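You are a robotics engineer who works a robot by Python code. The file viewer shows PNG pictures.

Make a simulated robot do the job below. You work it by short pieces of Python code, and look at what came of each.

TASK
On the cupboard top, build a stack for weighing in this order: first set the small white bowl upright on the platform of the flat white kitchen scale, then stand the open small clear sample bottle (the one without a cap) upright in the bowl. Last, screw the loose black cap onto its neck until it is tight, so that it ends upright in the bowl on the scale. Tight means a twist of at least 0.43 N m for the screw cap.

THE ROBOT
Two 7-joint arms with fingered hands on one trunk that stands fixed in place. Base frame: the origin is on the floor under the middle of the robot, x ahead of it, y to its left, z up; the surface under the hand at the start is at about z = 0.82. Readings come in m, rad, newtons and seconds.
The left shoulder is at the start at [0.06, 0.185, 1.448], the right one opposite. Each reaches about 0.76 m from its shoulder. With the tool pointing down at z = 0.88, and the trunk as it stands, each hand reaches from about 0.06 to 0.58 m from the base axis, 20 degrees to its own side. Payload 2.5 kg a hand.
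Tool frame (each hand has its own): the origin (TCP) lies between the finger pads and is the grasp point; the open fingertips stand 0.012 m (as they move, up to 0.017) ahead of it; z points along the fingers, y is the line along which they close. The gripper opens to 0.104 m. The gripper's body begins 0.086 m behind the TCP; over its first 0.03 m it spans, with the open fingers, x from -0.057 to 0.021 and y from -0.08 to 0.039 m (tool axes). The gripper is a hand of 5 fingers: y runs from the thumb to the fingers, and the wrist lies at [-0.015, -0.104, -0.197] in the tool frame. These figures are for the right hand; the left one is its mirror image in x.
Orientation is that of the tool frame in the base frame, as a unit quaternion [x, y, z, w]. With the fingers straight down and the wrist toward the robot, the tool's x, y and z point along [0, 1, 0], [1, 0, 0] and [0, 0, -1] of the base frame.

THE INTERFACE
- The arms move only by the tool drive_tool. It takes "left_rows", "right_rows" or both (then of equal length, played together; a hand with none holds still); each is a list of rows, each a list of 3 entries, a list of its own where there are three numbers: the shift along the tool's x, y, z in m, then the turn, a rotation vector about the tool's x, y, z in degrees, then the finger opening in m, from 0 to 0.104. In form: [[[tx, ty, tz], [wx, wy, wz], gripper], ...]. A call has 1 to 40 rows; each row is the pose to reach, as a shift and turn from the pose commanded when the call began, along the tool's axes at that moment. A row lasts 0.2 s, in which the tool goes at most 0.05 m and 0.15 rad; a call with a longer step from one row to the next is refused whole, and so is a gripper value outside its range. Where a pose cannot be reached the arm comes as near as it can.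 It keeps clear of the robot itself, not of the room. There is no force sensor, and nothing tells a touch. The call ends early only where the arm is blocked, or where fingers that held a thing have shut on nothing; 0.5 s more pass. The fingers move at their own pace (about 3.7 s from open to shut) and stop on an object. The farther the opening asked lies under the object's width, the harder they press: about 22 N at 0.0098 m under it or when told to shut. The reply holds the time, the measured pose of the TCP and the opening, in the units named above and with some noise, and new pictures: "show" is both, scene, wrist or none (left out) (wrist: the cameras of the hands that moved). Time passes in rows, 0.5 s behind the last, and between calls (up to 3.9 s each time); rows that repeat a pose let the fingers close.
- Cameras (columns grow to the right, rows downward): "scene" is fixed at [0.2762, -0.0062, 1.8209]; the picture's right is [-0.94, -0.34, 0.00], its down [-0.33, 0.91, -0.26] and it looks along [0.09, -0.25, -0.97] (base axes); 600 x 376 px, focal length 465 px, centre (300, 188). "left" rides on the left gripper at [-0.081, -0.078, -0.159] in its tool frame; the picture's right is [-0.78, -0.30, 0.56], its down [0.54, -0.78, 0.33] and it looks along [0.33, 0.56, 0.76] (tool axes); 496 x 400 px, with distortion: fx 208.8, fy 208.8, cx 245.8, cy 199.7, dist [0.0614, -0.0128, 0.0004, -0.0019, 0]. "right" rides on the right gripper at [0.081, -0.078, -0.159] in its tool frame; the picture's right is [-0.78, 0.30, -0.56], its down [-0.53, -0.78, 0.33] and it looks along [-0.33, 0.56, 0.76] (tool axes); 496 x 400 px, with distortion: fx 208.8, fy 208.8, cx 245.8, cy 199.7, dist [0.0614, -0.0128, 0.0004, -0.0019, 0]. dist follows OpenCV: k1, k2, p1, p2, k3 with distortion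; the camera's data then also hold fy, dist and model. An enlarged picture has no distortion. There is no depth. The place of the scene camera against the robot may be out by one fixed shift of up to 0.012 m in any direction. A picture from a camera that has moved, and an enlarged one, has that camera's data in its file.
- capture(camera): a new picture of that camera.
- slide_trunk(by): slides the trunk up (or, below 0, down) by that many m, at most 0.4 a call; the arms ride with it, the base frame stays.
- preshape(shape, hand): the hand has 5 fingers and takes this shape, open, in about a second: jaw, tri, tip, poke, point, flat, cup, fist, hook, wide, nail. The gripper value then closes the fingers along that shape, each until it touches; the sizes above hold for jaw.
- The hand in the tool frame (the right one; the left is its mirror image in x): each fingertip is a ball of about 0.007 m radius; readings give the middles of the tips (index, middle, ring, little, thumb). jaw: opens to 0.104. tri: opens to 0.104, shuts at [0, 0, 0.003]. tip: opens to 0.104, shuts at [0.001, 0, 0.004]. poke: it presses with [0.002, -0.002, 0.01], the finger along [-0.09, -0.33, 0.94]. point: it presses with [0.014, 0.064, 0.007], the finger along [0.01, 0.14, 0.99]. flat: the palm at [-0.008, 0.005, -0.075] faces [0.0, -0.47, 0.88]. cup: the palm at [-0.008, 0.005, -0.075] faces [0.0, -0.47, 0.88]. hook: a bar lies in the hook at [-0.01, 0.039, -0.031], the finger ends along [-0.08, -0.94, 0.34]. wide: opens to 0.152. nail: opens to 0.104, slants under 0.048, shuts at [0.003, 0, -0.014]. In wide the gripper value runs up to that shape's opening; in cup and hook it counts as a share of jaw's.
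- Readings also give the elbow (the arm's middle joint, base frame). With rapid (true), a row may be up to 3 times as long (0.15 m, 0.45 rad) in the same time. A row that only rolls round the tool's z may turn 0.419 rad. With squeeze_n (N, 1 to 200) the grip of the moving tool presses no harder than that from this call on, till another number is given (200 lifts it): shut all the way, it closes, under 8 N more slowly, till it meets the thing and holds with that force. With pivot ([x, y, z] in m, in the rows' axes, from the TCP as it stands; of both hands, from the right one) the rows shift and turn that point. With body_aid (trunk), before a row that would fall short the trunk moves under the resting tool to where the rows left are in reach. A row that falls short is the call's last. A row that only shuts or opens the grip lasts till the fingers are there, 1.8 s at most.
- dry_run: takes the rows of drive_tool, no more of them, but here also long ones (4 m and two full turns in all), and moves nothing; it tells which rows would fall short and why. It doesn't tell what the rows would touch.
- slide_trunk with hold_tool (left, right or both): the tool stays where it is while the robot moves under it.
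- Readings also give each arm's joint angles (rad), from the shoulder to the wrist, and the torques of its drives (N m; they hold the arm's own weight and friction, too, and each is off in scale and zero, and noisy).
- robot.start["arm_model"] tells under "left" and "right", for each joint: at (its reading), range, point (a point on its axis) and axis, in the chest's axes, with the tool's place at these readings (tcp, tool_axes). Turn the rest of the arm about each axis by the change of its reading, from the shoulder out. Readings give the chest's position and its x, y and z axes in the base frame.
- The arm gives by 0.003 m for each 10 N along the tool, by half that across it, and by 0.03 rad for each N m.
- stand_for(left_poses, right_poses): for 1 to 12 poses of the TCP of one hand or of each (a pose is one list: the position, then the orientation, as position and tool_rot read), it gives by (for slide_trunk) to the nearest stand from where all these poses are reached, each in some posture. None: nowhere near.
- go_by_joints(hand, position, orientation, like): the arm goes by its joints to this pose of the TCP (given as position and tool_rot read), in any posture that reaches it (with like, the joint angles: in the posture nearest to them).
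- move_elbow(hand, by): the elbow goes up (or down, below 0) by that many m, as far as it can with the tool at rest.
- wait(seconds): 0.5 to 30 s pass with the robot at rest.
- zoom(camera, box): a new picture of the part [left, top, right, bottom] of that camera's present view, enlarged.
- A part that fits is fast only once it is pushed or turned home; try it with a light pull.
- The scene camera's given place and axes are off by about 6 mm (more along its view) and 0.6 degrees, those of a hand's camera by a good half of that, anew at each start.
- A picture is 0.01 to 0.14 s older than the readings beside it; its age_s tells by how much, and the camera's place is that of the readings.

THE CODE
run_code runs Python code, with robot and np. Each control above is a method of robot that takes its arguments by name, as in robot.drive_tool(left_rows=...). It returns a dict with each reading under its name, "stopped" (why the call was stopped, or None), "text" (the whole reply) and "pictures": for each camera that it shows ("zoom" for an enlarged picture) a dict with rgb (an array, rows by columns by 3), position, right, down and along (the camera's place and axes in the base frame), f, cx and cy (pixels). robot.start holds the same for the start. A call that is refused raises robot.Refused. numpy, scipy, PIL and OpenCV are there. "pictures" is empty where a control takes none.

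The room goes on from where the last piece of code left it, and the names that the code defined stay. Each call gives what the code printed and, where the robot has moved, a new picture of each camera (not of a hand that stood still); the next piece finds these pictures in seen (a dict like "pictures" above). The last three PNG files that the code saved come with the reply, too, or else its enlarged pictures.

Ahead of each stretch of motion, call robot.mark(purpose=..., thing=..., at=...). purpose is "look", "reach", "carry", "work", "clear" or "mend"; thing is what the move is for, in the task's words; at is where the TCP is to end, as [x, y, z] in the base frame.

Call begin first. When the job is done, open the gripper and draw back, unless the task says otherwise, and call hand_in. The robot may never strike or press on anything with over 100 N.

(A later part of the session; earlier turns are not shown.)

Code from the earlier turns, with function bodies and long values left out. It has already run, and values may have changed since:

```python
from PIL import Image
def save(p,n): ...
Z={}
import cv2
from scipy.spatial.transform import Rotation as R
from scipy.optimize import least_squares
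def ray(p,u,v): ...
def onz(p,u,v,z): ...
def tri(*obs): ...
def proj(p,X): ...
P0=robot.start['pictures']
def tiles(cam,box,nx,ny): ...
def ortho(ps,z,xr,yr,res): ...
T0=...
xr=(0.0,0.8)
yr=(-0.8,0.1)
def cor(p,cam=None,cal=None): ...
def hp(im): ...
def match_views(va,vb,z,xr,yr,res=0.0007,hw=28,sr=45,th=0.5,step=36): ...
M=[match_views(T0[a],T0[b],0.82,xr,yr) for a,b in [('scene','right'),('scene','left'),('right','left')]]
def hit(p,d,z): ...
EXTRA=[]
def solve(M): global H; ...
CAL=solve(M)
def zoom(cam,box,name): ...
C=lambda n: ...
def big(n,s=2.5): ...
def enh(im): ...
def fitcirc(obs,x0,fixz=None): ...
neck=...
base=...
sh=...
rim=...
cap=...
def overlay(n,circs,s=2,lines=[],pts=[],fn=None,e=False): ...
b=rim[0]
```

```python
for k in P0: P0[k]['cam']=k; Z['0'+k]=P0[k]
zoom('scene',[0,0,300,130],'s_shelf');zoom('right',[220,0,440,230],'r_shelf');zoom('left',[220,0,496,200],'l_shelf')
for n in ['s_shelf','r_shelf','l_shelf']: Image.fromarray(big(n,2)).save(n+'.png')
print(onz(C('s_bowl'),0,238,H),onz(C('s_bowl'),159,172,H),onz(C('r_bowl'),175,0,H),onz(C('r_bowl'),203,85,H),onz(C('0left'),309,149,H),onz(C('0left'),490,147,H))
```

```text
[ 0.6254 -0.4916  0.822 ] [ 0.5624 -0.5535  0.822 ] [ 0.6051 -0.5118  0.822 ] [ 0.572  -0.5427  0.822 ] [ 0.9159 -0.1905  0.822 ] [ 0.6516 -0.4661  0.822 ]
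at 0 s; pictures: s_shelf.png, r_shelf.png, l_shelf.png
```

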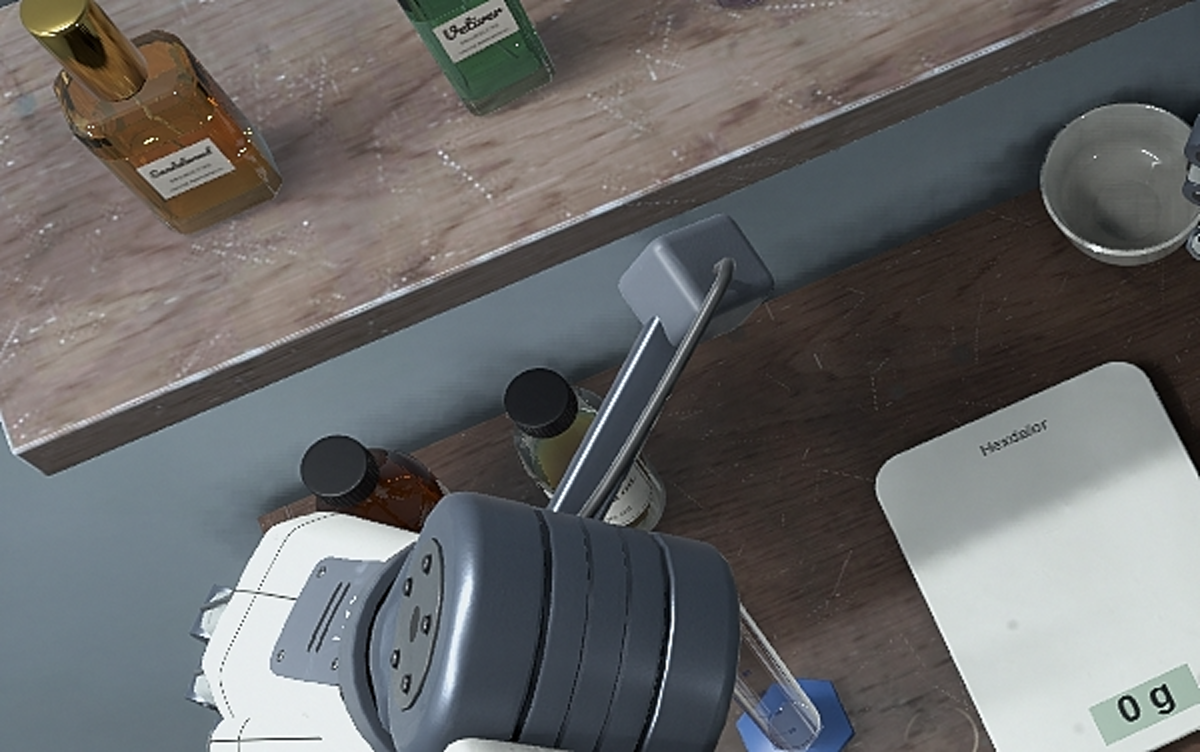

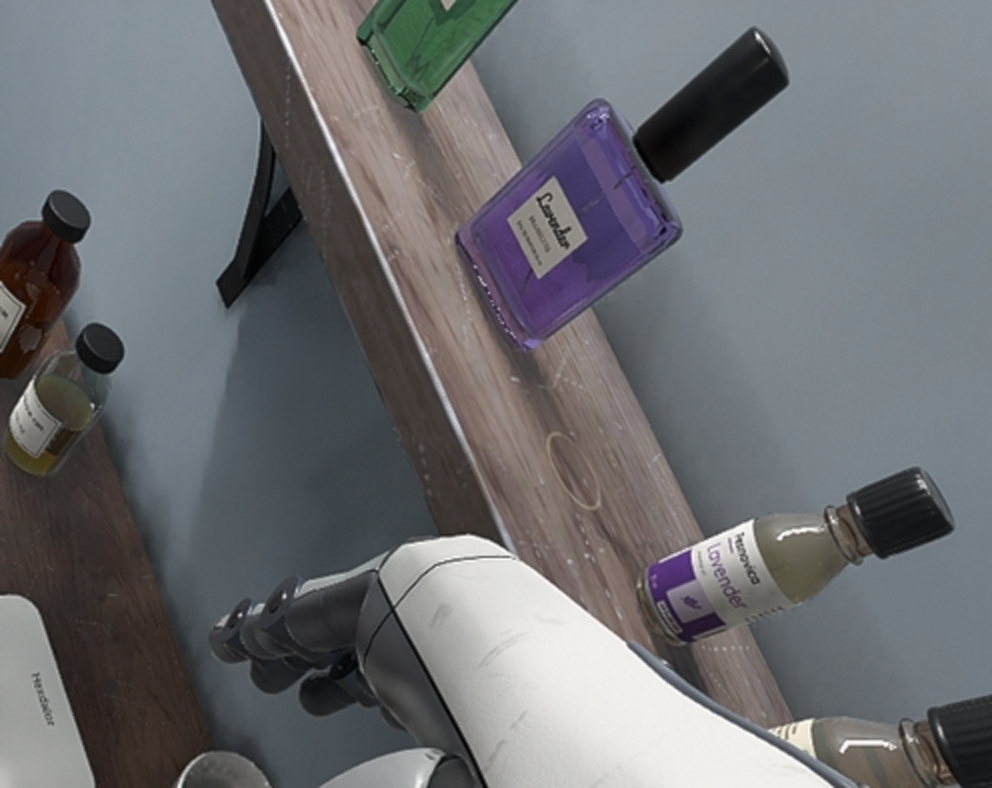

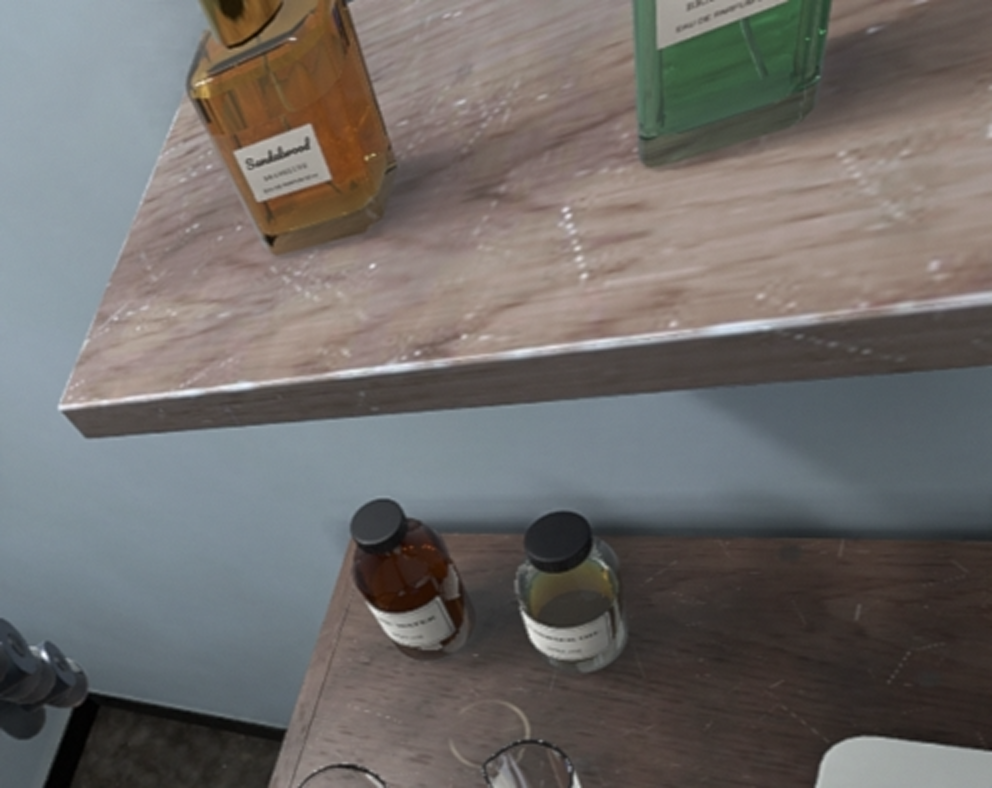

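```python
c1=tri((C('s_shelf'),15/2,452/2),(C('l_shelf'),60/2,407/2));c2=tri((C('s_shelf'),48/2,475/2),(C('l_shelf'),86/2,437/2));print(c1,c2)
zt=c1[0][2]
e=[onz(C('s_shelf'),1110/2,2/2,zt),onz(C('l_shelf'),990/2,298/2,zt)];print(e)
# cupboard frame: U along wall (to the left), V toward wall
Uv=np.array([0.9159-0.5624,-0.1905+0.5535,0]);Uv/=np.linalg.norm(Uv);Vv=np.array([Uv[1],-Uv[0],0]);print(Uv,Vv,np.degrees(np.arctan2(Vv[1],Vv[0])))
uv=lambda P:np.array([P@Uv,P@Vv,P[2]])
for n,P in dict(shelfc=c1[0],e0=e[0],e1=e[1],back=np.array([0.5624,-0.5535,H]),back2=np.array([0.6516,-0.4661,H]),bowl=rim[0][:3],bot=neck[0][:3],cap=cap[0][:3],T=np.array([0.3524,-0.3028,.843])).items(): print(n,uv(P))
for q in [(52,84),(384,48),(446,272),(113,365),(113,163),(161,251)]: print('scale',uv(onz(C('r_scale'),*q,0.8395)))
cy=tri((C('l_scale'),165,58),(C('0right'),163,61));print('cyl top',cy,uv(cy[0]))
bk=tri((C('l_scale'),37,86),(C('0right'),120.5,68));print('beaker top',bk,uv(bk[0]))
fu=tri((C('l_scale'),90,240),(C('0right'),58,99));print('funnel top',fu,uv(fu[0]))
print('front edge',uv(onz(C('l_bc'),0,225,H)),uv(onz(C('r_bc'),40,390,H)))
print('wall/shelf',uv(onz(C('r_shelf'),700/2,530/2,zt)),uv(onz(C('r_shelf'),400/2,290/2,zt)))
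print('stamp',onz(C('0right'),218,352,H+0.01),'box',onz(C('0scene'),450,116,H+0.04))
```

```text
(array([ 0.7549, -0.1223,  1.2097]), [0.0001, 0.0001]) (array([ 0.7545, -0.1219,  1.1903]), [0.0, 0.0])
[array([ 0.4531, -0.4223,  1.2097]), array([ 0.5694, -0.3076,  1.2097])]
[0.6977 0.7164 0.    ] [ 0.7164 -0.6977  0.    ] -44.240365649022735
shelfc [0.4391 0.6261 1.2097]
e0 [0.0135 0.6193 1.2097]
e1 [0.1769 0.6225 1.2097]
back [-0.0042  0.7891  0.822 ]
back2 [0.1207 0.792  0.822 ]
bowl [-0.0433  0.7465  0.865 ]
bot [0.1818 0.3844 0.8983]
cap [0.1242 0.4012 0.8344]
T [0.0289 0.4637 0.843 ]
scale [0.1679 0.4445 0.8395]
scale [0.1669 0.6641 0.8395]
scale [-0.0145  0.6521  0.8395]
scale [-0.0015  0.4381  0.8395]
scale [0.1132 0.464  0.8395]
scale [0.054  0.4759 0.8395]
cyl top (array([ 0.5716, -0.1904,  1.0703]), [0.0, 0.0]) [0.2624 0.5423 1.0703]
beaker top (array([ 0.6519, -0.0943,  0.9197]), [0.0012, 0.0012]) [0.3873 0.5328 0.9197]
funnel top (array([ 0.5215, -0.0665,  0.892 ]), [0.0005, 0.0005]) [0.3162 0.42   0.892 ]
front edge [0.2182 0.3384 0.822 ] [0.1085 0.3321 0.822 ]
wall/shelf [0.01   0.8005 1.2097] [0.1118 0.6247 1.2097]
stamp [ 0.2466 -0.5763  0.832 ] box [ 0.0927 -0.5087  0.862 ]
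at 0 s; pictures: none, as the robot has not moved
```

```python
zoom('scene',[285,0,445,100],'s_hand');zoom('right',[190,140,440,340],'r_hand');zoom('scene',[30,40,250,220],'s_lhand')
for n in ['s_hand','r_hand','s_lhand']: Image.fromarray(big(n,2)).save(n+'.png')
```

```text
at 0 s; pictures: s_hand.png, r_hand.png, s_lhand.png
```

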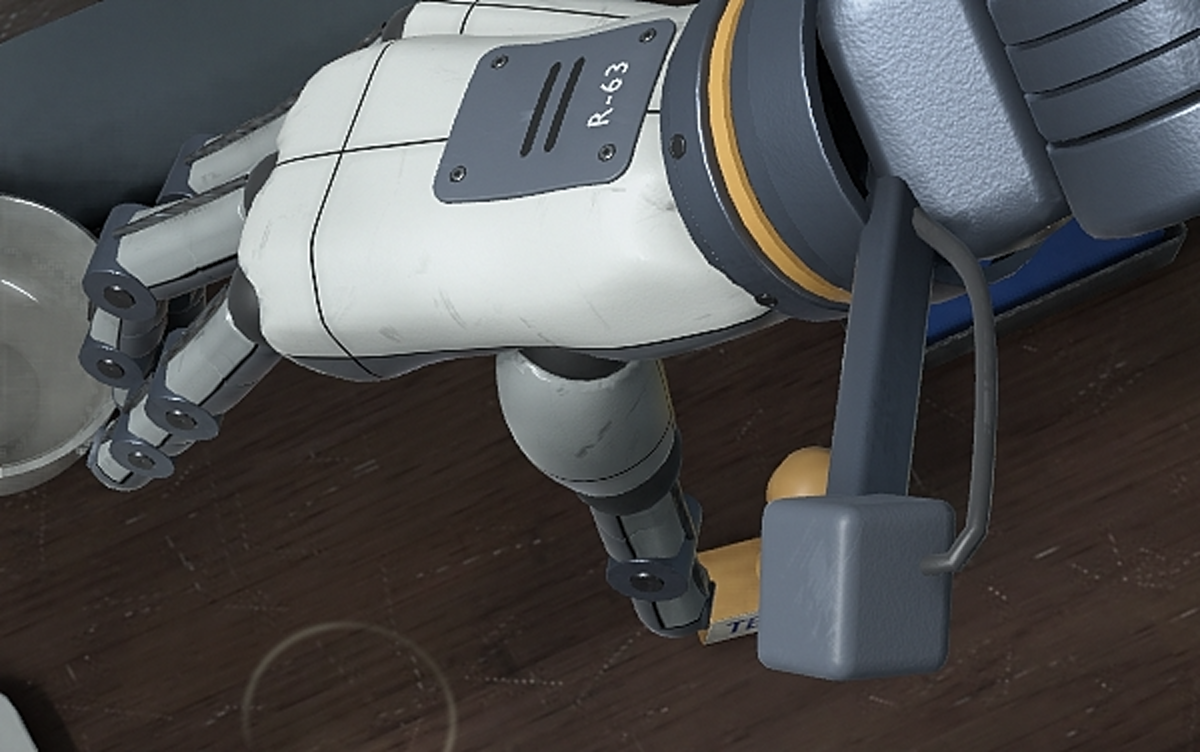

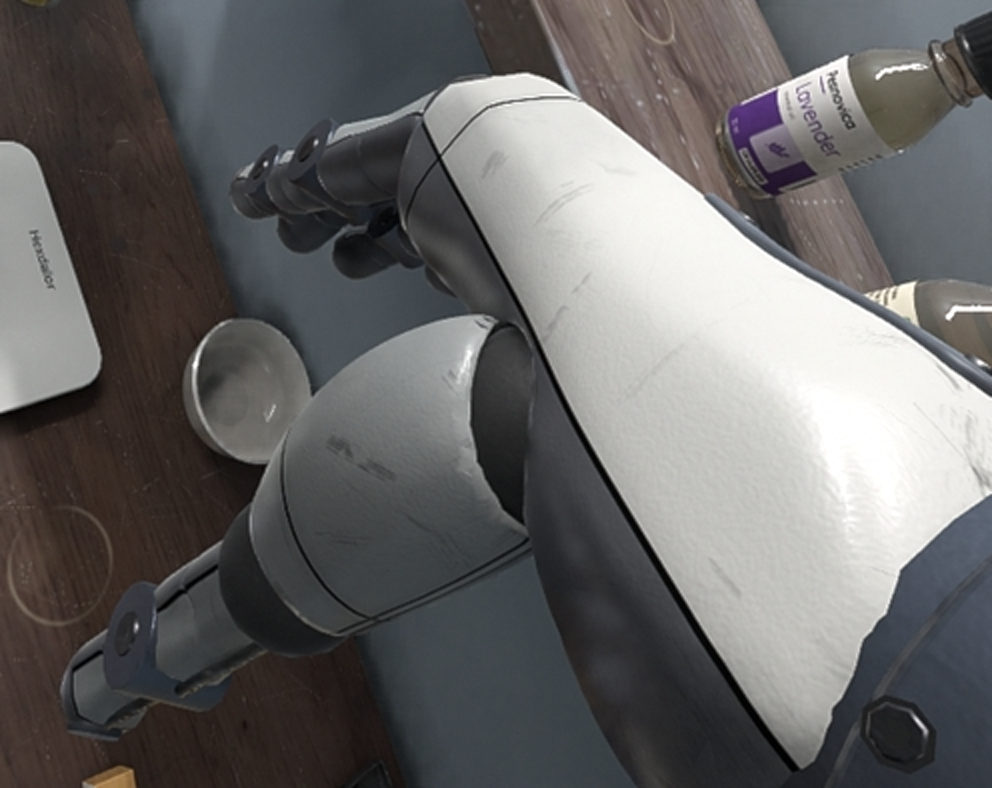

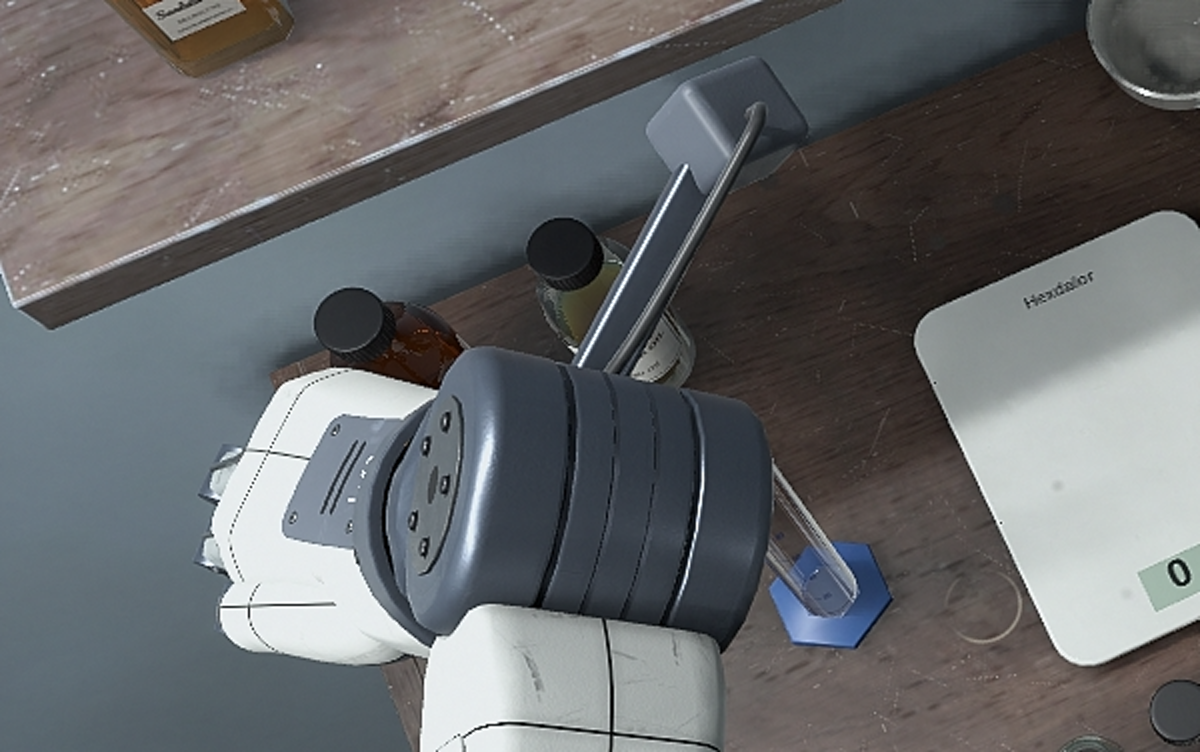

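```python
ST=dict(robot.start)
def pose(h,s=None):
    s=s or ST;return np.array(s[h+'_position']),R.from_quat(s[h+'_tool_rot'])
def intool(h,P,s=None):
    p,r=pose(h,s);return r.inv().apply(P-p)
for n,a,b in [('iPIP',(180,418),(308,148)),('iDIP',(141,461),(264,164)),('tIP',(646,580),(127,633)),('screw',(765,300),(897,733)),('cross',(355,362),(441,158))]:
    X,e=tri((C('s_hand'),a[0]/2,a[1]/2),(C('r_hand'),b[0]/2,b[1]/2));print(n,intool('right',X),e)
p,r=pose('right');tips=p+r.apply(np.array(ST['right_fingertips']))
overlay('r_hand',[],pts=tips);overlay('s_hand',[],pts=list(tips)+[p+r.apply([0.081,-0.078,-0.159]),p+r.apply([-0.015,-0.104,-0.197])])
AM=robot.start['arm_model']
def fk(h,q,chest=None,full=False):
    m=AM[h];Rm=np.eye(3);t=np.zeros(3);pts=[];axs=[]
    for i in range(7):
        a=np.array(m['axis'][i]);a=a/np.linalg.norm(a);p=np.array(m['point'][i])
        pts.append(Rm@p+t);axs.append(Rm@a)
        Ri=cv2.Rodrigues(a*(q[i]-m['at'][i]))[0];t=t+Rm@(p-Ri@p);Rm=Rm@Ri
    c=np.array(ST['chest position']) if chest is None else np.array([0,0,chest])
    P=Rm@np.array(m['tcp'])+t+c;T=Rm@np.array(m['tool_axes']).T
    return (P,T,np.array(pts)+c,np.array(axs)) if full else (P,T)
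def ik(h,P,Rt,q0,chest=None,w=0.002):
    rg=np.array(AM[h]['range']);Rt=Rt.as_matrix();q0=np.clip(q0,rg[:,0]+.021,rg[:,1]-.021)
    def f(q):
        p,T=fk(h,q,chest);return np.r_[p-P,0.2*cv2.Rodrigues(T@Rt.T)[0].ravel(),w*(q-q0)]
    s=least_squares(f,q0,bounds=(rg[:,0]+.02,rg[:,1]-.02));return s.x,np.linalg.norm(s.fun[:6])
def ori(head,pitch,roll=0,hand='right'):
    # tool z along heading, pitched down; index side up
    a=np.radians(head);t=np.radians(pitch);hd=np.array([np.cos(a),np.sin(a),0])
    z=hd*np.cos(t)-np.array([0,0,1])*np.sin(t);up=hd*np.sin(t)+np.array([0,0,1])*np.cos(t)
    x=up if hand=='right' else -up
    return R.from_matrix(np.stack([x,np.cross(z,x),z],1))*R.from_euler('z',roll,degrees=True)
def down(yaw):
    a=np.radians(yaw);y=np.array([np.cos(a),np.sin(a),0]);z=np.array([0,0,-1.]);return R.from_matrix(np.stack([np.cross(y,z),y,z],1))
W=lambda u,v,z:u*Uv+v*Vv+np.array([0,0,z])
B=W(0.085,0.555,0.89);print(B)
for ch in [1.35,1.28,1.22,1.16]:
    print('chest',ch)
    for pitch in [20,35,50]:
        print(' L',pitch,[(hd,round(float(ik('left',B,ori(hd,pitch,0,'left'),np.array([1.2,-.2,-1,.6,0,0,0]),ch)[1]),3)) for hd in [-50,-65,-80,-95,-110]])
    print(' R',[(y,round(float(ik('right',B+[0,0,.03],down(y),np.array(ST['right_joint angles']),ch)[1]),3)) for y in range(-120,181,30)])
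```

```text
iPIP [ 0.0174  0.0443 -0.0361] [0.0002, 0.0002]
iDIP [ 0.0164  0.0524 -0.0146] [0.0004, 0.0004]
tIP [ 0.0107 -0.0528 -0.0182] [0.0002, 0.0002]
screw [ 0.0163 -0.0579 -0.1299] [0.0002, 0.0002]
cross [ 0.0232  0.0095 -0.0854] [0.0004, 0.0004]
[ 0.4569 -0.3263  0.89  ]
chest 1.35
 L 20 [(-50, 0.093), (-65, 0.073), (-80, 0.062), (-95, 0.063), (-110, 0.076)]
 L 35 [(-50, 0.089), (-65, 0.068), (-80, 0.054), (-95, 0.052), (-110, 0.062)]
 L 50 [(-50, 0.095), (-65, 0.075), (-80, 0.06), (-95, 0.053), (-110, 0.057)]
 R [(-120, 0.0), (-90, 0.0), (-60, 0.0), (-30, 0.0), (0, 0.0), (30, 0.0), (60, 0.0), (90, 0.001), (120, 0.109), (150, 0.118), (180, 0.024)]
chest 1.28
 L 20 [(-50, 0.066), (-65, 0.043), (-80, 0.026), (-95, 0.026), (-110, 0.041)]
 L 35 [(-50, 0.067), (-65, 0.041), (-80, 0.023), (-95, 0.018), (-110, 0.029)]
 L 50 [(-50, 0.077), (-65, 0.054), (-80, 0.035), (-95, 0.025), (-110, 0.028)]
 R [(-120, 0.0), (-90, 0.0), (-60, 0.0), (-30, 0.0), (0, 0.0), (30, 0.0), (60, 0.0), (90, 0.048), (120, 0.066), (150, 0.078), (180, 0.007)]
chest 1.22
 L 20 [(-50, 0.05), (-65, 0.022), (-80, 0.002), (-95, 0.0), (-110, 0.015)]
 L 35 [(-50, 0.055), (-65, 0.026), (-80, 0.004), (-95, 0.0), (-110, 0.006)]
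 L 50 [(-50, 0.069), (-65, 0.043), (-80, 0.022), (-95, 0.009), (-110, 0.01)]
 R [(-120, 0.0), (-90, 0.0), (-60, 0.0), (-30, 0.0), (0, 0.0), (30, 0.0), (60, 0.003), (90, 0.017), (120, 0.038), (150, 0.051), (180, 0.003)]
chest 1.16
 L 20 [(-50, 0.041), (-65, 0.009), (-80, 0.0), (-95, 0.0), (-110, 0.0)]
 L 35 [(-50, 0.049), (-65, 0.019), (-80, 0.0), (-95, 0.0), (-110, 0.0)]
 L 50 [(-50, 0.064), (-65, 0.038), (-80, 0.015), (-95, 0.001), (-110, 0.0)]
 R [(-120, 0.008), (-90, 0.0), (-60, 0.0), (-30, 0.0), (0, 0.0), (30, 0.0), (60, 0.0), (90, 0.0), (120, 0.018), (150, 0.032), (180, 0.008)]
at 0 s; pictures: r_hand.png, s_hand.png
```

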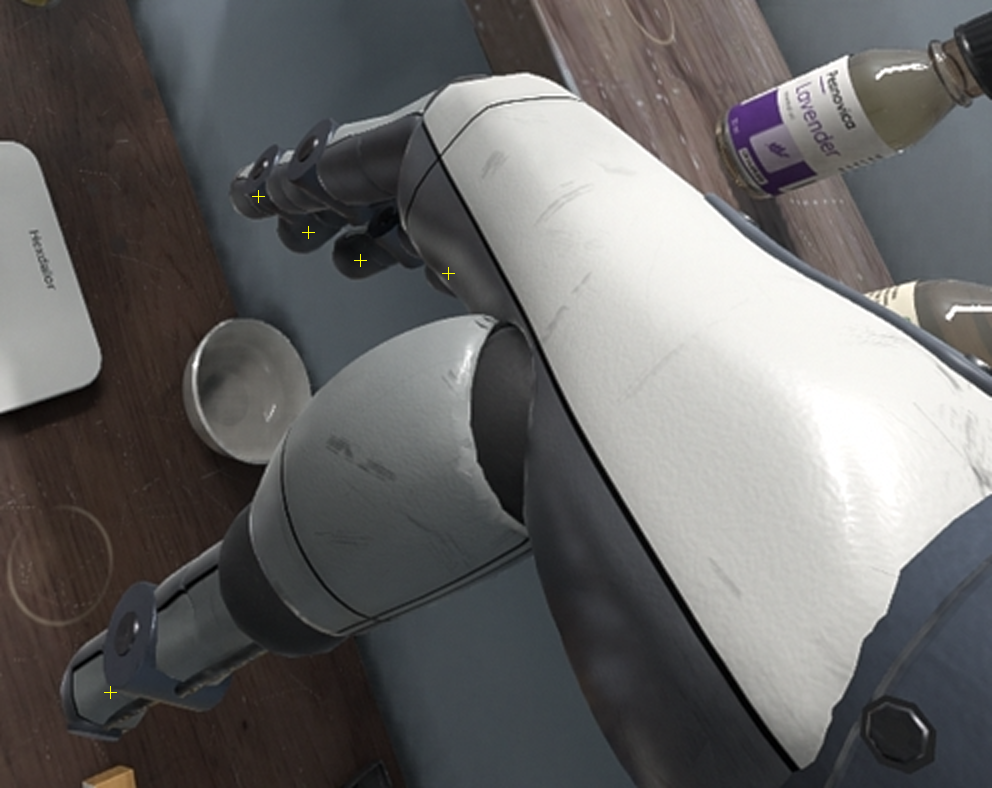

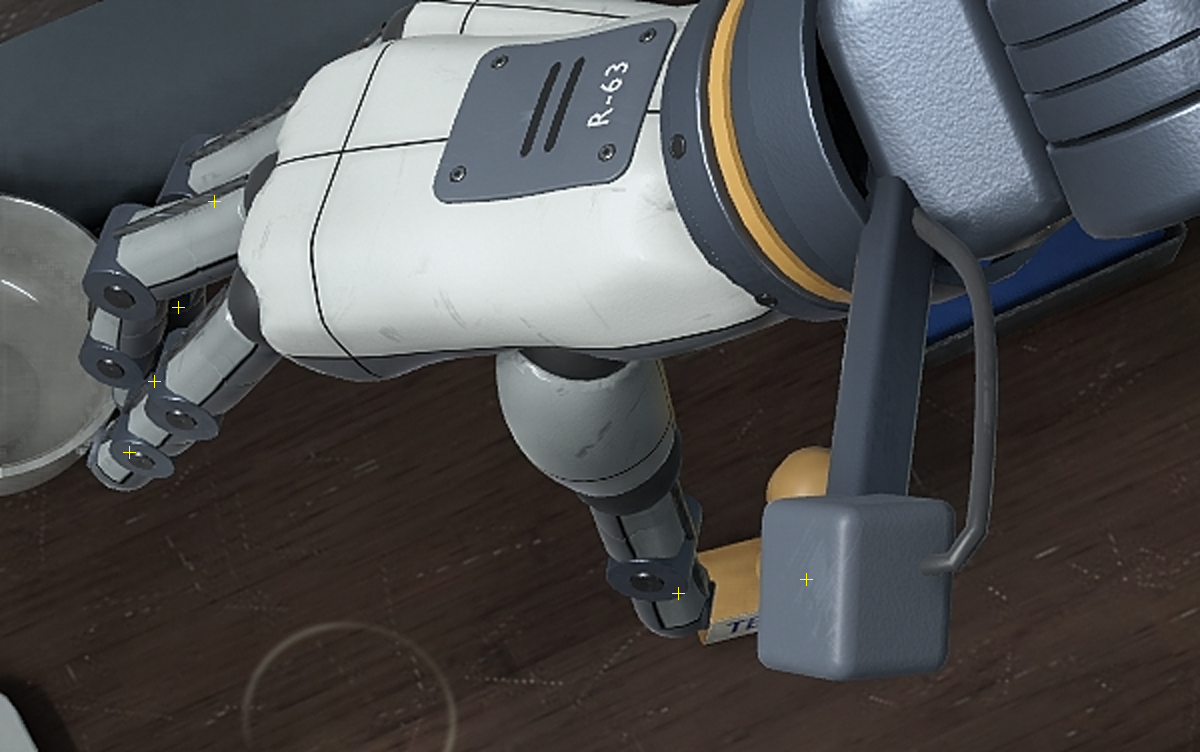

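```python
def upd(r):
    for k,v in r.items():
        if k!='pictures': ST[k]=v
    if r.get('stopped'): print('STOPPED',r['stopped'])
    return r
robot.mark(purpose='reach',thing='open small clear sample bottle',at=[0.402,-0.138,0.868])
r=upd(robot.preshape(shape='tip',hand='left'));print(r['text'])
zoom('left',[56,140,306,340],'l_hand');Image.fromarray(big('l_hand',2)).save('l_hand.png')
```

```text
time: 0.9
left_position: [0.5449, -0.0904, 1.2453]
left_tool_rot: [0.706, 0.708, 0.0, 0.0]
left_gripper_width: 0.1029
left_shape: tip
left_fingertips: [[-0.0003, 0.0577, 0.0024], [0.0089, -0.0032, -0.0417], [0.0251, -0.0082, -0.0501], [0.0364, -0.0091, -0.0542], [-0.0003, -0.0592, 0.0017]]
left_joint angles: [1.587, -0.019, -1.618, 1.187, -2.157, 1.323, -1.843]
left_joint torques: [11.13, 0.05, 3.23, 0.48, -0.64, -0.37, -0.02]
left_elbow: [0.3319, 0.1609, 1.452]
right_position: [0.3349, -0.3714, 1.1657]
right_tool_rot: [0.707, 0.707, 0.0, 0.0]
right_gripper_width: 0.1036
right_shape: jaw
right_fingertips: [[0.0062, 0.0582, 0.0029], [-0.0118, 0.0589, 0.0037], [-0.0281, 0.0592, 0.0005], [-0.0422, 0.0567, -0.019], [-0.0004, -0.0598, 0.0026]]
right_joint angles: [0.358, 1.95, -1.005, 2.194, 0.784, -0.346, 1.023]
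right_joint torques: [3.58, 6.24, 3.89, 0.11, -0.22, 0.39, 0.01]
right_elbow: [0.0414, -0.4409, 1.5324]
trunk travel left (down, up): [-0.843, 0.097]
chest position: [0.0007, 0.0009, 1.4483]
chest axes: [[1.0, 0.0, 0.0], [0.0, 1.0, 0.0], [0.0, 0.0, 1.0]]
at 1 s; pictures: scene, l_hand.png
```

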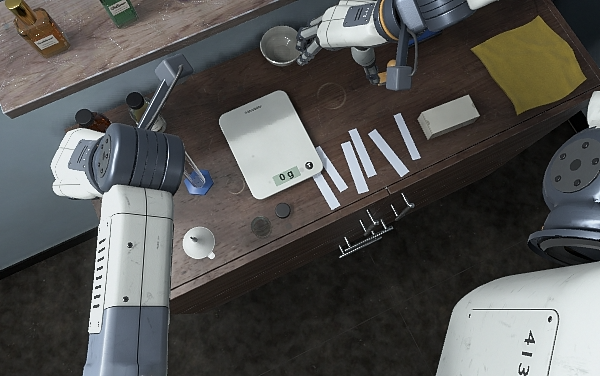

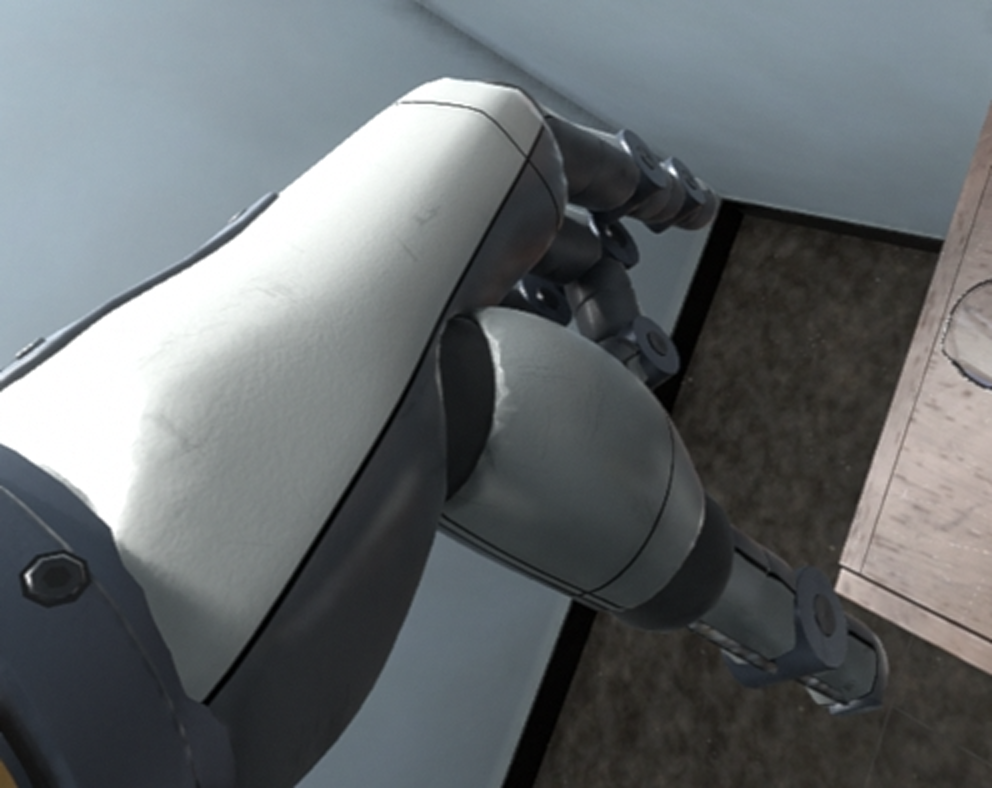

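```python
def ontool(h,n,u,v,x,s=None):
    o,d=ray(C(n),u,v);p,r=pose(h,s);o=r.inv().apply(o-p);d=r.inv().apply(d);return o+d*(x-o[0])/d[0]
for n,u,v,xs in [('iPIP',647,162,[-.014,-.012]),('iDIP',679,178,[-.011,-.009]),('mPIP',618,237,[0.001,.004]),('mDIP',657,343,[0.001,.004]),('rPIP',542,297,[.018,.021]),('tIP',823,612,[-.0107,-.008]),('cross',530,158,[-.0232,-.021]),('screw',55,578,[-.0163,-.014])]:
    print(n,[ontool('left','l_hand',u/2,v/2,x) for x in xs])
```

```text
iPIP [array([-0.014 ,  0.0409, -0.0373]), array([-0.012 ,  0.0444, -0.0338])]
iDIP [array([-0.011 ,  0.0479, -0.0194]), array([-0.009 ,  0.0514, -0.0155])]
mPIP [array([ 0.001 ,  0.0319, -0.0334]), array([ 0.004 ,  0.036 , -0.0288])]
mDIP [array([ 0.001 ,  0.0052, -0.0299]), array([ 0.004 ,  0.0082, -0.0252])]
rPIP [array([ 0.018 ,  0.0233, -0.042 ]), array([ 0.021 ,  0.0264, -0.0385])]
tIP [array([-0.0107, -0.0536, -0.0211]), array([-0.008 , -0.0526, -0.0158])]
cross [array([-0.0232,  0.007 , -0.0869]), array([-0.021 ,  0.0103, -0.0842])]
screw [array([-0.0163, -0.0531, -0.135 ]), array([-0.014 , -0.0521, -0.1341])]
at 1 s; pictures: none, as the robot has not moved
```

```python
G=np.array([0.502,-0.548,0.862])
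for ch in [1.30,1.24,1.2]:
    print('chest',ch)
    for pitch in [50,60,70,80]:
        print(' ',pitch,[(hd,round(float(ik('right',G,ori(hd,pitch),np.array(ST['right_joint angles']),ch)[1]),3)) for hd in [-55,-44,-30,-20]])
def pq(P,r): return list(map(float,P))+list(map(float,r.as_quat()))
r=robot.stand_for(right_poses=[pq(G,ori(-30,60)),pq(B,ori(-30,60)),pq([0.374,-0.191,0.835],down(0)),pq(B+[0,0,.035],down(0))],left_poses=[pq(B,ori(-90,38,0,'left')),pq([.402,-.138,.87],ori(-80,38,0,'left'))]);print(r['text'])
```

```text
chest 1.3
  50 [(-55, 0.029), (-44, 0.011), (-30, 0.0), (-20, 0.0)]
  60 [(-55, 0.035), (-44, 0.018), (-30, 0.0), (-20, 0.0)]
  70 [(-55, 0.045), (-44, 0.031), (-30, 0.012), (-20, 0.001)]
  80 [(-55, 0.059), (-44, 0.046), (-30, 0.03), (-20, 0.018)]
chest 1.24
  50 [(-55, 0.007), (-44, 0.0), (-30, 0.0), (-20, 0.0)]
  60 [(-55, 0.015), (-44, 0.0), (-30, 0.0), (-20, 0.0)]
  70 [(-55, 0.028), (-44, 0.012), (-30, 0.0), (-20, 0.0)]
  80 [(-55, 0.043), (-44, 0.029), (-30, 0.012), (-20, 0.001)]
chest 1.2
  50 [(-55, 0.0), (-44, 0.0), (-30, 0.0), (-20, 0.0)]
  60 [(-55, 0.005), (-44, 0.0), (-30, 0.0), (-20, 0.0)]
  70 [(-55, 0.019), (-44, 0.002), (-30, 0.0), (-20, 0.0)]
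  80 [(-55, 0.035), (-44, 0.021), (-30, 0.003), (-20, 0.0)]
by: -0.4
at 1 s; pictures: scene
```

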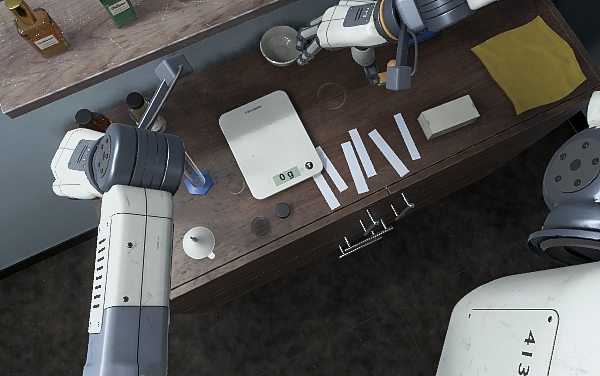

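```python
import time
t=time.time()
for n,p in dict(G=pq(G,ori(-30,60)),G2=pq(G,ori(-30,70)),Bb=pq(B,ori(-30,60)),cap=pq([0.374,-0.191,0.835],down(0)),sc=pq(B+[0,0,.035],down(0))).items():
    print(n,robot.stand_for(right_poses=[p])['text'])
print(time.time()-t)
for (u,v) in [(0.085,0.555),(0.105,0.545)]:
  for hd in [-80,-95,-110]:
    for pt in [30,40]:
        print(u,v,hd,pt,robot.stand_for(left_poses=[pq(W(u,v,0.894),ori(hd,pt,0,'left'))])['text'],ik('left',W(u,v,0.894),ori(hd,pt,0,'left'),np.array(ST['left_joint angles']),1.17))
print(time.time()-t)
```

```text
G by: -0.4
G2 by: -0.4
Bb by: -0.2
cap by: -0.1
sc by: -0.1
0.67864990234375
0.085 0.555 -80 30 by: -0.4 (array([ 1.3671, -0.3814, -2.0338,  1.076 , -2.8423,  0.7156, -0.2428]), np.float64(0.020646673654619526))
0.085 0.555 -80 40 by: -0.4 (array([ 1.2364, -0.3814, -1.8341,  1.0341, -2.8423,  0.8191, -0.6041]), np.float64(0.005608848644095707))
0.085 0.555 -95 30 by: -0.4 (array([ 0.6871, -0.3453, -1.0001,  0.9673, -2.8423,  0.4657, -1.7856]), np.float64(0.002656076137011807))
0.085 0.555 -95 40 by: -0.4 (array([ 1.0113, -0.3051, -1.4514,  0.9759, -2.7899,  0.5959, -1.2997]), np.float64(6.547714378596212e-05))
0.085 0.555 -110 30 by: -0.4 (array([ 0.9459, -0.3178, -1.2462,  0.7176, -1.7251,  0.3446, -2.5811]), np.float64(0.0002036986984904065))
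0.085 0.555 -110 40 by: -0.4 (array([ 1.0994, -0.3204, -1.4771,  0.7701, -1.9772,  0.3878, -2.1307]), np.float64(9.360823079541945e-05))
0.105 0.545 -80 30 by: -0.4 (array([ 1.4663, -0.3814, -2.1692,  1.1426, -2.8423,  0.7274, -0.0515]), np.float64(0.016838360205226173))
0.105 0.545 -80 40 by: -0.4 (array([ 1.2875, -0.3321, -1.8965,  1.1062, -2.8423,  0.8276, -0.5183]), np.float64(0.00016899899348573052))
0.105 0.545 -95 30 by: -0.4 (array([ 0.7586, -0.2251, -1.145 ,  1.063 , -2.8423,  0.4657, -1.5821]), np.float64(0.00022750513744877014))
0.105 0.545 -95 40 by: -0.4 (array([ 0.9997, -0.222 , -1.4259,  1.0677, -2.7761,  0.6119, -1.3346]), np.float64(6.244527491026082e-05))
0.105 0.545 -110 30 by: -0.4 (array([ 0.9444, -0.2318, -1.2542,  0.8123, -1.7299,  0.3597, -2.5512]), np.float64(0.00017227804612702743))
0.105 0.545 -110 40 by: -0.4 (array([ 1.1024, -0.2321, -1.4764,  0.8675, -1.9832,  0.3986, -2.1153]), np.float64(7.753048939686991e-05))
2.53605055809021
at 1 s; pictures: scene
```

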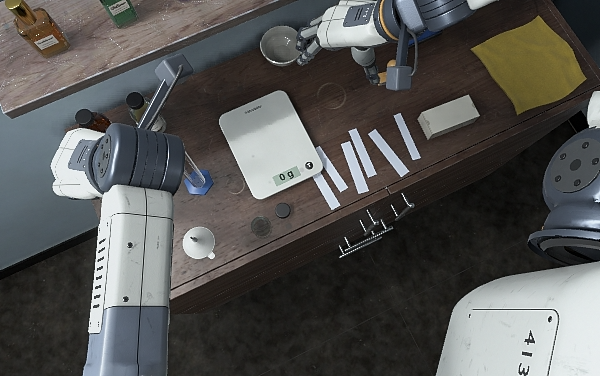

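```python
from scipy.interpolate import PchipInterpolator
from scipy.spatial.transform import Slerp
def path(h,wps,v=0.03,w=0.12,n=None,start=None):
    # wps: list of (P,Rot); smooth path from the present pose
    p0,r0=start or pose(h);Ps=np.array([p0]+[np.array(a[0],float) for a in wps]);Rs=[r0]+[a[1] for a in wps]
    d=[max(np.linalg.norm(Ps[i+1]-Ps[i])/v,(Rs[i].inv()*Rs[i+1]).magnitude()/w,1e-3) for i in range(len(wps))]
    s=np.r_[0,np.cumsum(d)];N=n or int(np.ceil(s[-1]+2))
    k=np.minimum(np.minimum(np.arange(1,N+1),np.arange(N,0,-1))/3,1);t=np.minimum(np.cumsum(k)/k.sum()*s[-1],s[-1])
    f=PchipInterpolator(s,Ps);sl=Slerp(s,R.concatenate(Rs))
    return [(f(a),sl(a)) for a in t]
def rows(h,pp,g,base=None):
    p0,r0=base or pose(h);gs=np.broadcast_to(g,len(pp))
    return [[r0.inv().apply(P-p0).tolist(),(r0.inv()*Rr).as_rotvec(degrees=True).tolist(),float(gg)] for (P,Rr),gg in zip(pp,gs)]
def show(h):
    print(h,np.array(ST[h+'_position']),'z',pose(h)[1].apply([0,0,1]),'w',ST[h+'_gripper_width'],'\n q',ST[h+'_joint angles'],'\n tq',ST[h+'_joint torques'],'elbow',ST[h+'_elbow'],'chest',ST['chest position'],'\n tips',ST[h+'_fingertips'])
def simq(h,pp,ch=None,every=4):
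    q=np.array(ST[h+'_joint angles'])
    for i,(P,Rr) in enumerate(pp):
        q,e=ik(h,P,Rr,q,ch)
        if i%every==0 or i==len(pp)-1: print(i,np.round(q,2),round(float(e),4),'elbow',fk(h,q,ch,True)[2][3])
Rb=ori(-30,65);pre=G-0.075*Rb.apply([0,0,1])
p0,r0=pose('right')
pp=path('right',[(pre,Rb),(G,Rb)],start=(p0-[0,0,.26],r0));simq('right',pp,1.188)
robot.mark(purpose='reach',thing='small white bowl',at=G.tolist())
upd(robot.slide_trunk(by=-0.26))
upd(robot.preshape(shape='wide',hand='right'))
show('right');show('left')
pp=path('right',[(pre,Rb),(G,Rb)]);print(len(pp),robot.dry_run(right_rows=rows('right',pp,0.13))['text'])
```

```text
0 [ 0.39  1.95 -1.03  2.2   0.76 -0.36  1.07] 0.0 elbow [ 0.0372 -0.442   1.2701]
4 [ 0.61  1.9  -1.16  2.18  0.59 -0.6   1.51] 0.0 elbow [ 0.0273 -0.4468  1.2489]
8 [ 0.69  1.76 -1.14  2.1   0.56 -0.93  1.86] 0.0 elbow [ 0.0455 -0.4536  1.2187]
12 [ 0.76  1.54 -1.07  1.92  0.59 -1.28  2.1 ] 0.0 elbow [ 0.0849 -0.4543  1.1756]
16 [ 0.87  1.26 -1.01  1.6   0.58 -1.56  2.29] 0.0 elbow [ 0.1416 -0.4372  1.1326]
20 [ 0.96  0.98 -1.01  1.12  0.5  -1.54  2.36] 0.0 elbow [ 0.2008 -0.4     1.1026]
22 [ 0.96  0.88 -1.03  0.93  0.47 -1.42  2.35] 0.0 elbow [ 0.2168 -0.3828  1.09  ]
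right [ 0.3363 -0.3716  0.906 ] z [ 0.  0. -1.] w 0.1496 
 q [0.356, 1.951, -1.0, 2.194, 0.787, -0.344, 1.021] 
 tq [3.92, 5.97, 3.83, 0.06, -0.26, 0.39, 0.02] elbow [0.0404, -0.4443, 1.2701] chest [0.0006, 0.0003, 1.1877] 
 tips [[0.0057, 0.0826, -0.0139], [-0.0109, 0.0817, -0.0119], [-0.0289, 0.0813, -0.0141], [-0.045, 0.0747, -0.0355], [-0.0004, -0.0832, -0.0135]]
left [ 0.5442 -0.0908  0.9869] z [ 0.  0. -1.] w 0.104 
 q [1.592, -0.019, -1.623, 1.187, -2.152, 1.321, -1.841] 
 tq [10.91, 0.11, 3.19, 0.51, -0.62, -0.36, -0.02] elbow [0.3304, 0.1591, 1.193] chest [0.0006, 0.0003, 1.1877] 
 tips [[-0.0011, 0.0578, 0.0027], [0.0089, -0.0044, -0.0471], [0.0245, -0.0077, -0.0555], [0.0358, -0.0079, -0.0615], [0.0003, -0.0599, 0.0018]]
23 every row is in reach
right fingertips at the last pose, as now bent (base frame): [[0.46, -0.618, 0.876], [0.447, -0.611, 0.867], [0.434, -0.602, 0.863], [0.416, -0.584, 0.874], [0.538, -0.472, 0.874]]
at 6 s; pictures: scene, right, left
```

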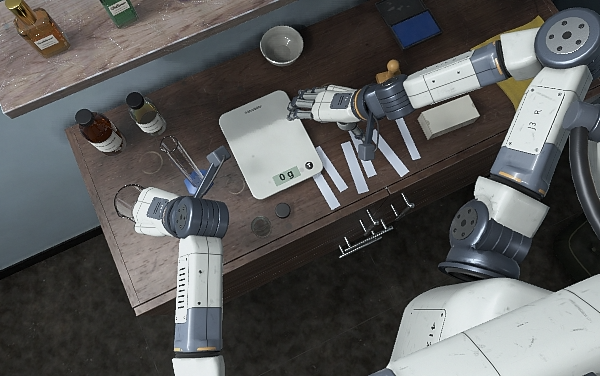

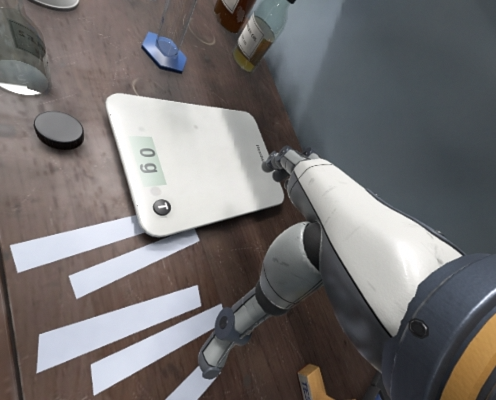

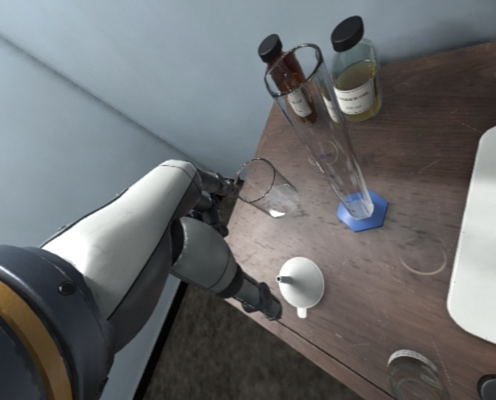

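```python
T1={'scene':tiles('scene',[60,0,600,320],4,4),'right':tiles('right',[0,0,320,400],2,3),'left':tiles('left',[220,40,496,400],2,3)}
for a,b in [(T1['scene'],T1['right']),(T0['right'],T1['right']),(T1['scene'],T1['left']),(T0['left'],T1['left'])]:
    M.append(match_views(a,b,H,xr,yr,sr=20))
CAL=solve(M)
zoom('right',[20,95,100,165],'r1_cap');zoom('right',[0,0,110,105],'r1_bot');zoom('left',[140,140,306,340],'l1_hand')
for n in ['r1_cap','r1_bot','l1_hand']: Image.fromarray(big(n,2)).save(n+'.png')
```

```text
{'scene': array([-0.0009,  0.0055,  0.001 , -0.004 ,  0.0086,  0.0087]), 'left': array([-0.0009,  0.0014, -0.002 ,  0.0004, -0.0012, -0.0024]), 'right': array([ 0.0011, -0.0001,  0.0028,  0.0002,  0.0083, -0.0046])} 0.8207741145327758 
sd [0.0025 0.0025 0.002  0.0014 0.0016 0.0031 0.002  0.002  0.002  0.0018 0.0011 0.0024 0.002  0.002  0.002  0.0018 0.0011 0.0024 0.0019]
[(166, np.float64(0.00036)), (88, np.float64(0.00028)), (98, np.float64(0.00057)), (80, np.float64(0.00047)), (114, np.float64(0.0006)), (46, np.float64(0.00029)), (104, np.float64(0.00035))]
at 6 s; pictures: r1_cap.png, r1_bot.png, l1_hand.png
```

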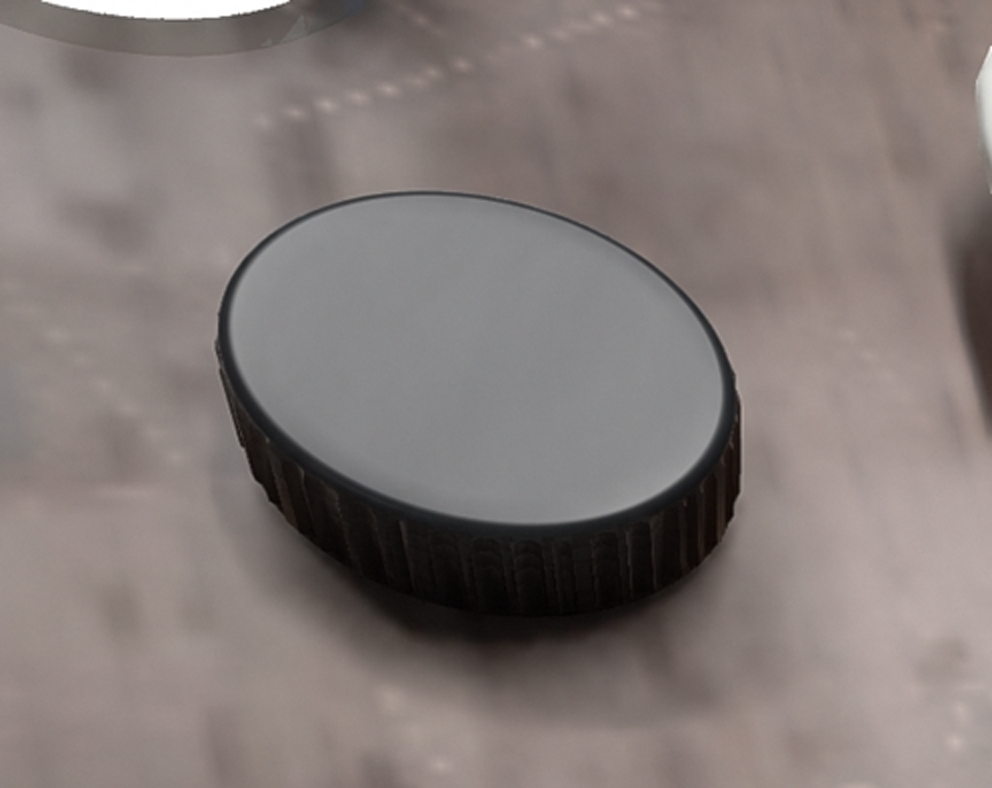

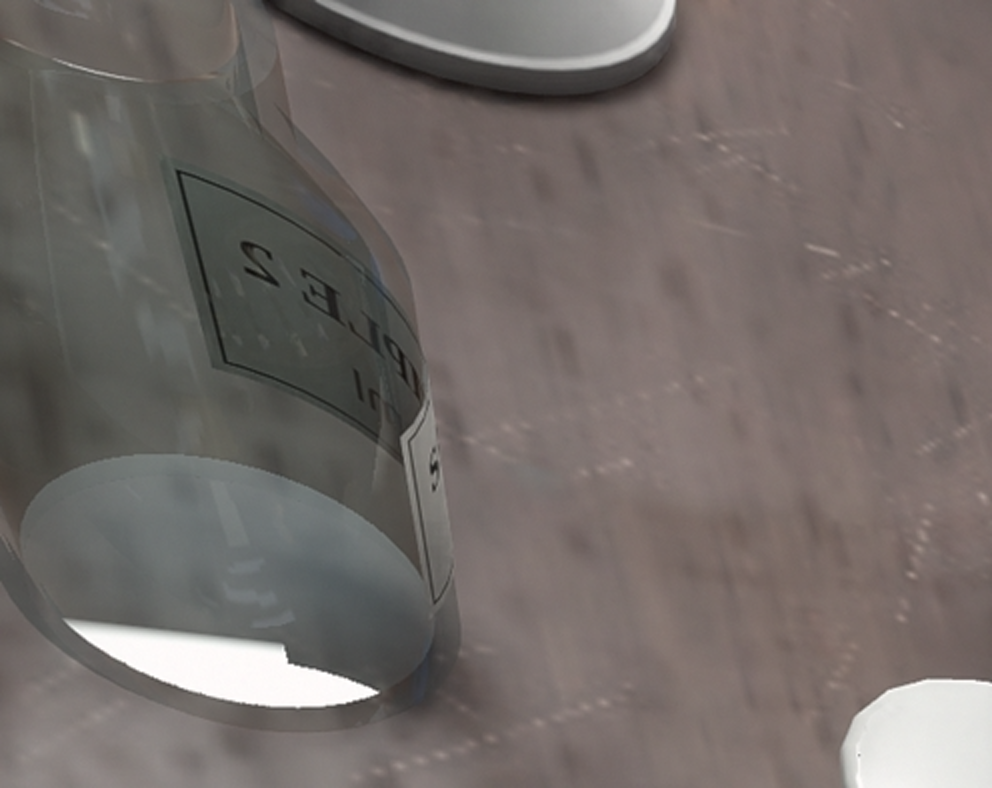

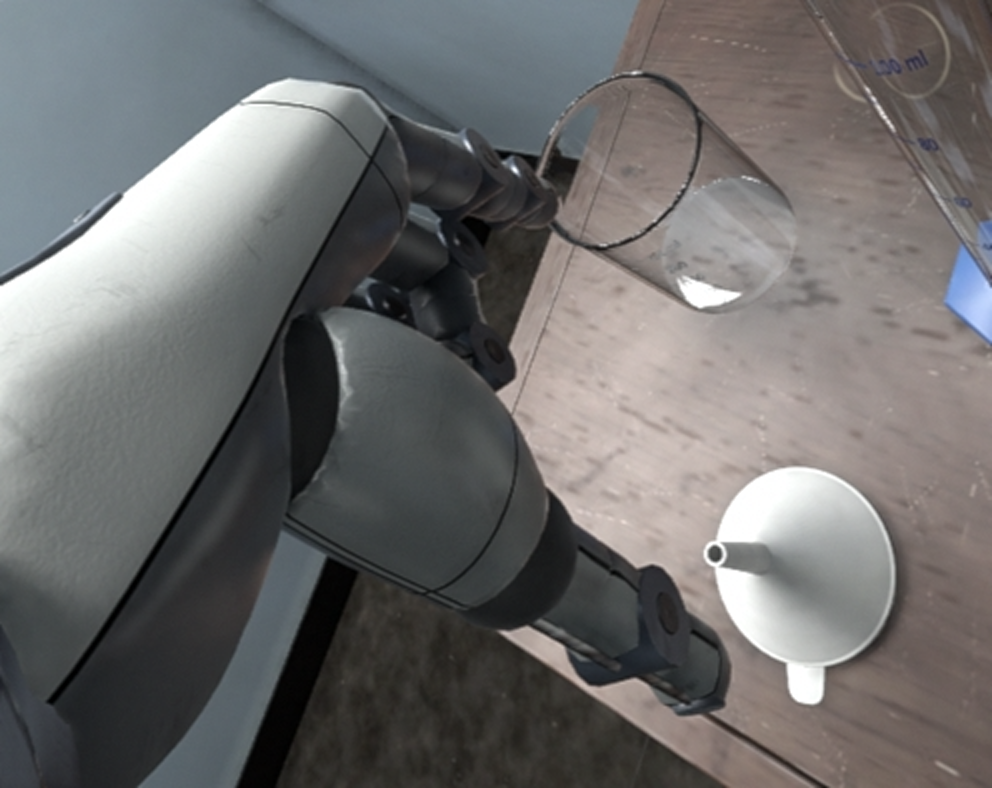

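```python
pre=G-0.08*Rb.apply([0,0,1])
pp=path('right',[(pre,Rb)],w=0.13)
robot.mark(purpose='reach',thing='small white bowl',at=G.tolist())
r=upd(robot.drive_tool(right_rows=rows('right',pp,0.13)));show('right');print(pre)
T2={'right':tiles('right',[0,0,320,400],2,3)}
zoom('scene',[240,10,340,90],'s2_bowl')
```

```text
right [ 0.4713 -0.5299  0.9348] z [ 0.3655 -0.2069 -0.9075] w 0.1289 
 q [0.967, 1.089, -0.977, 1.337, 0.553, -1.681, 2.375] 
 tq [8.71, 3.85, 4.12, 1.35, -0.95, -0.28, -0.02] elbow [0.1835, -0.4158, 1.1164] chest [0.0007, 0.0003, 1.1873] 
 tips [[0.0051, 0.0714, -0.0055], [-0.0111, 0.0718, -0.0038], [-0.0279, 0.0725, -0.0081], [-0.0433, 0.0685, -0.0275], [-0.0002, -0.0727, -0.005]]
[ 0.4727 -0.5311  0.9345]
at 10 s; pictures: scene, right, 122_zoom.png, 123_zoom.png, 124_zoom.png
```

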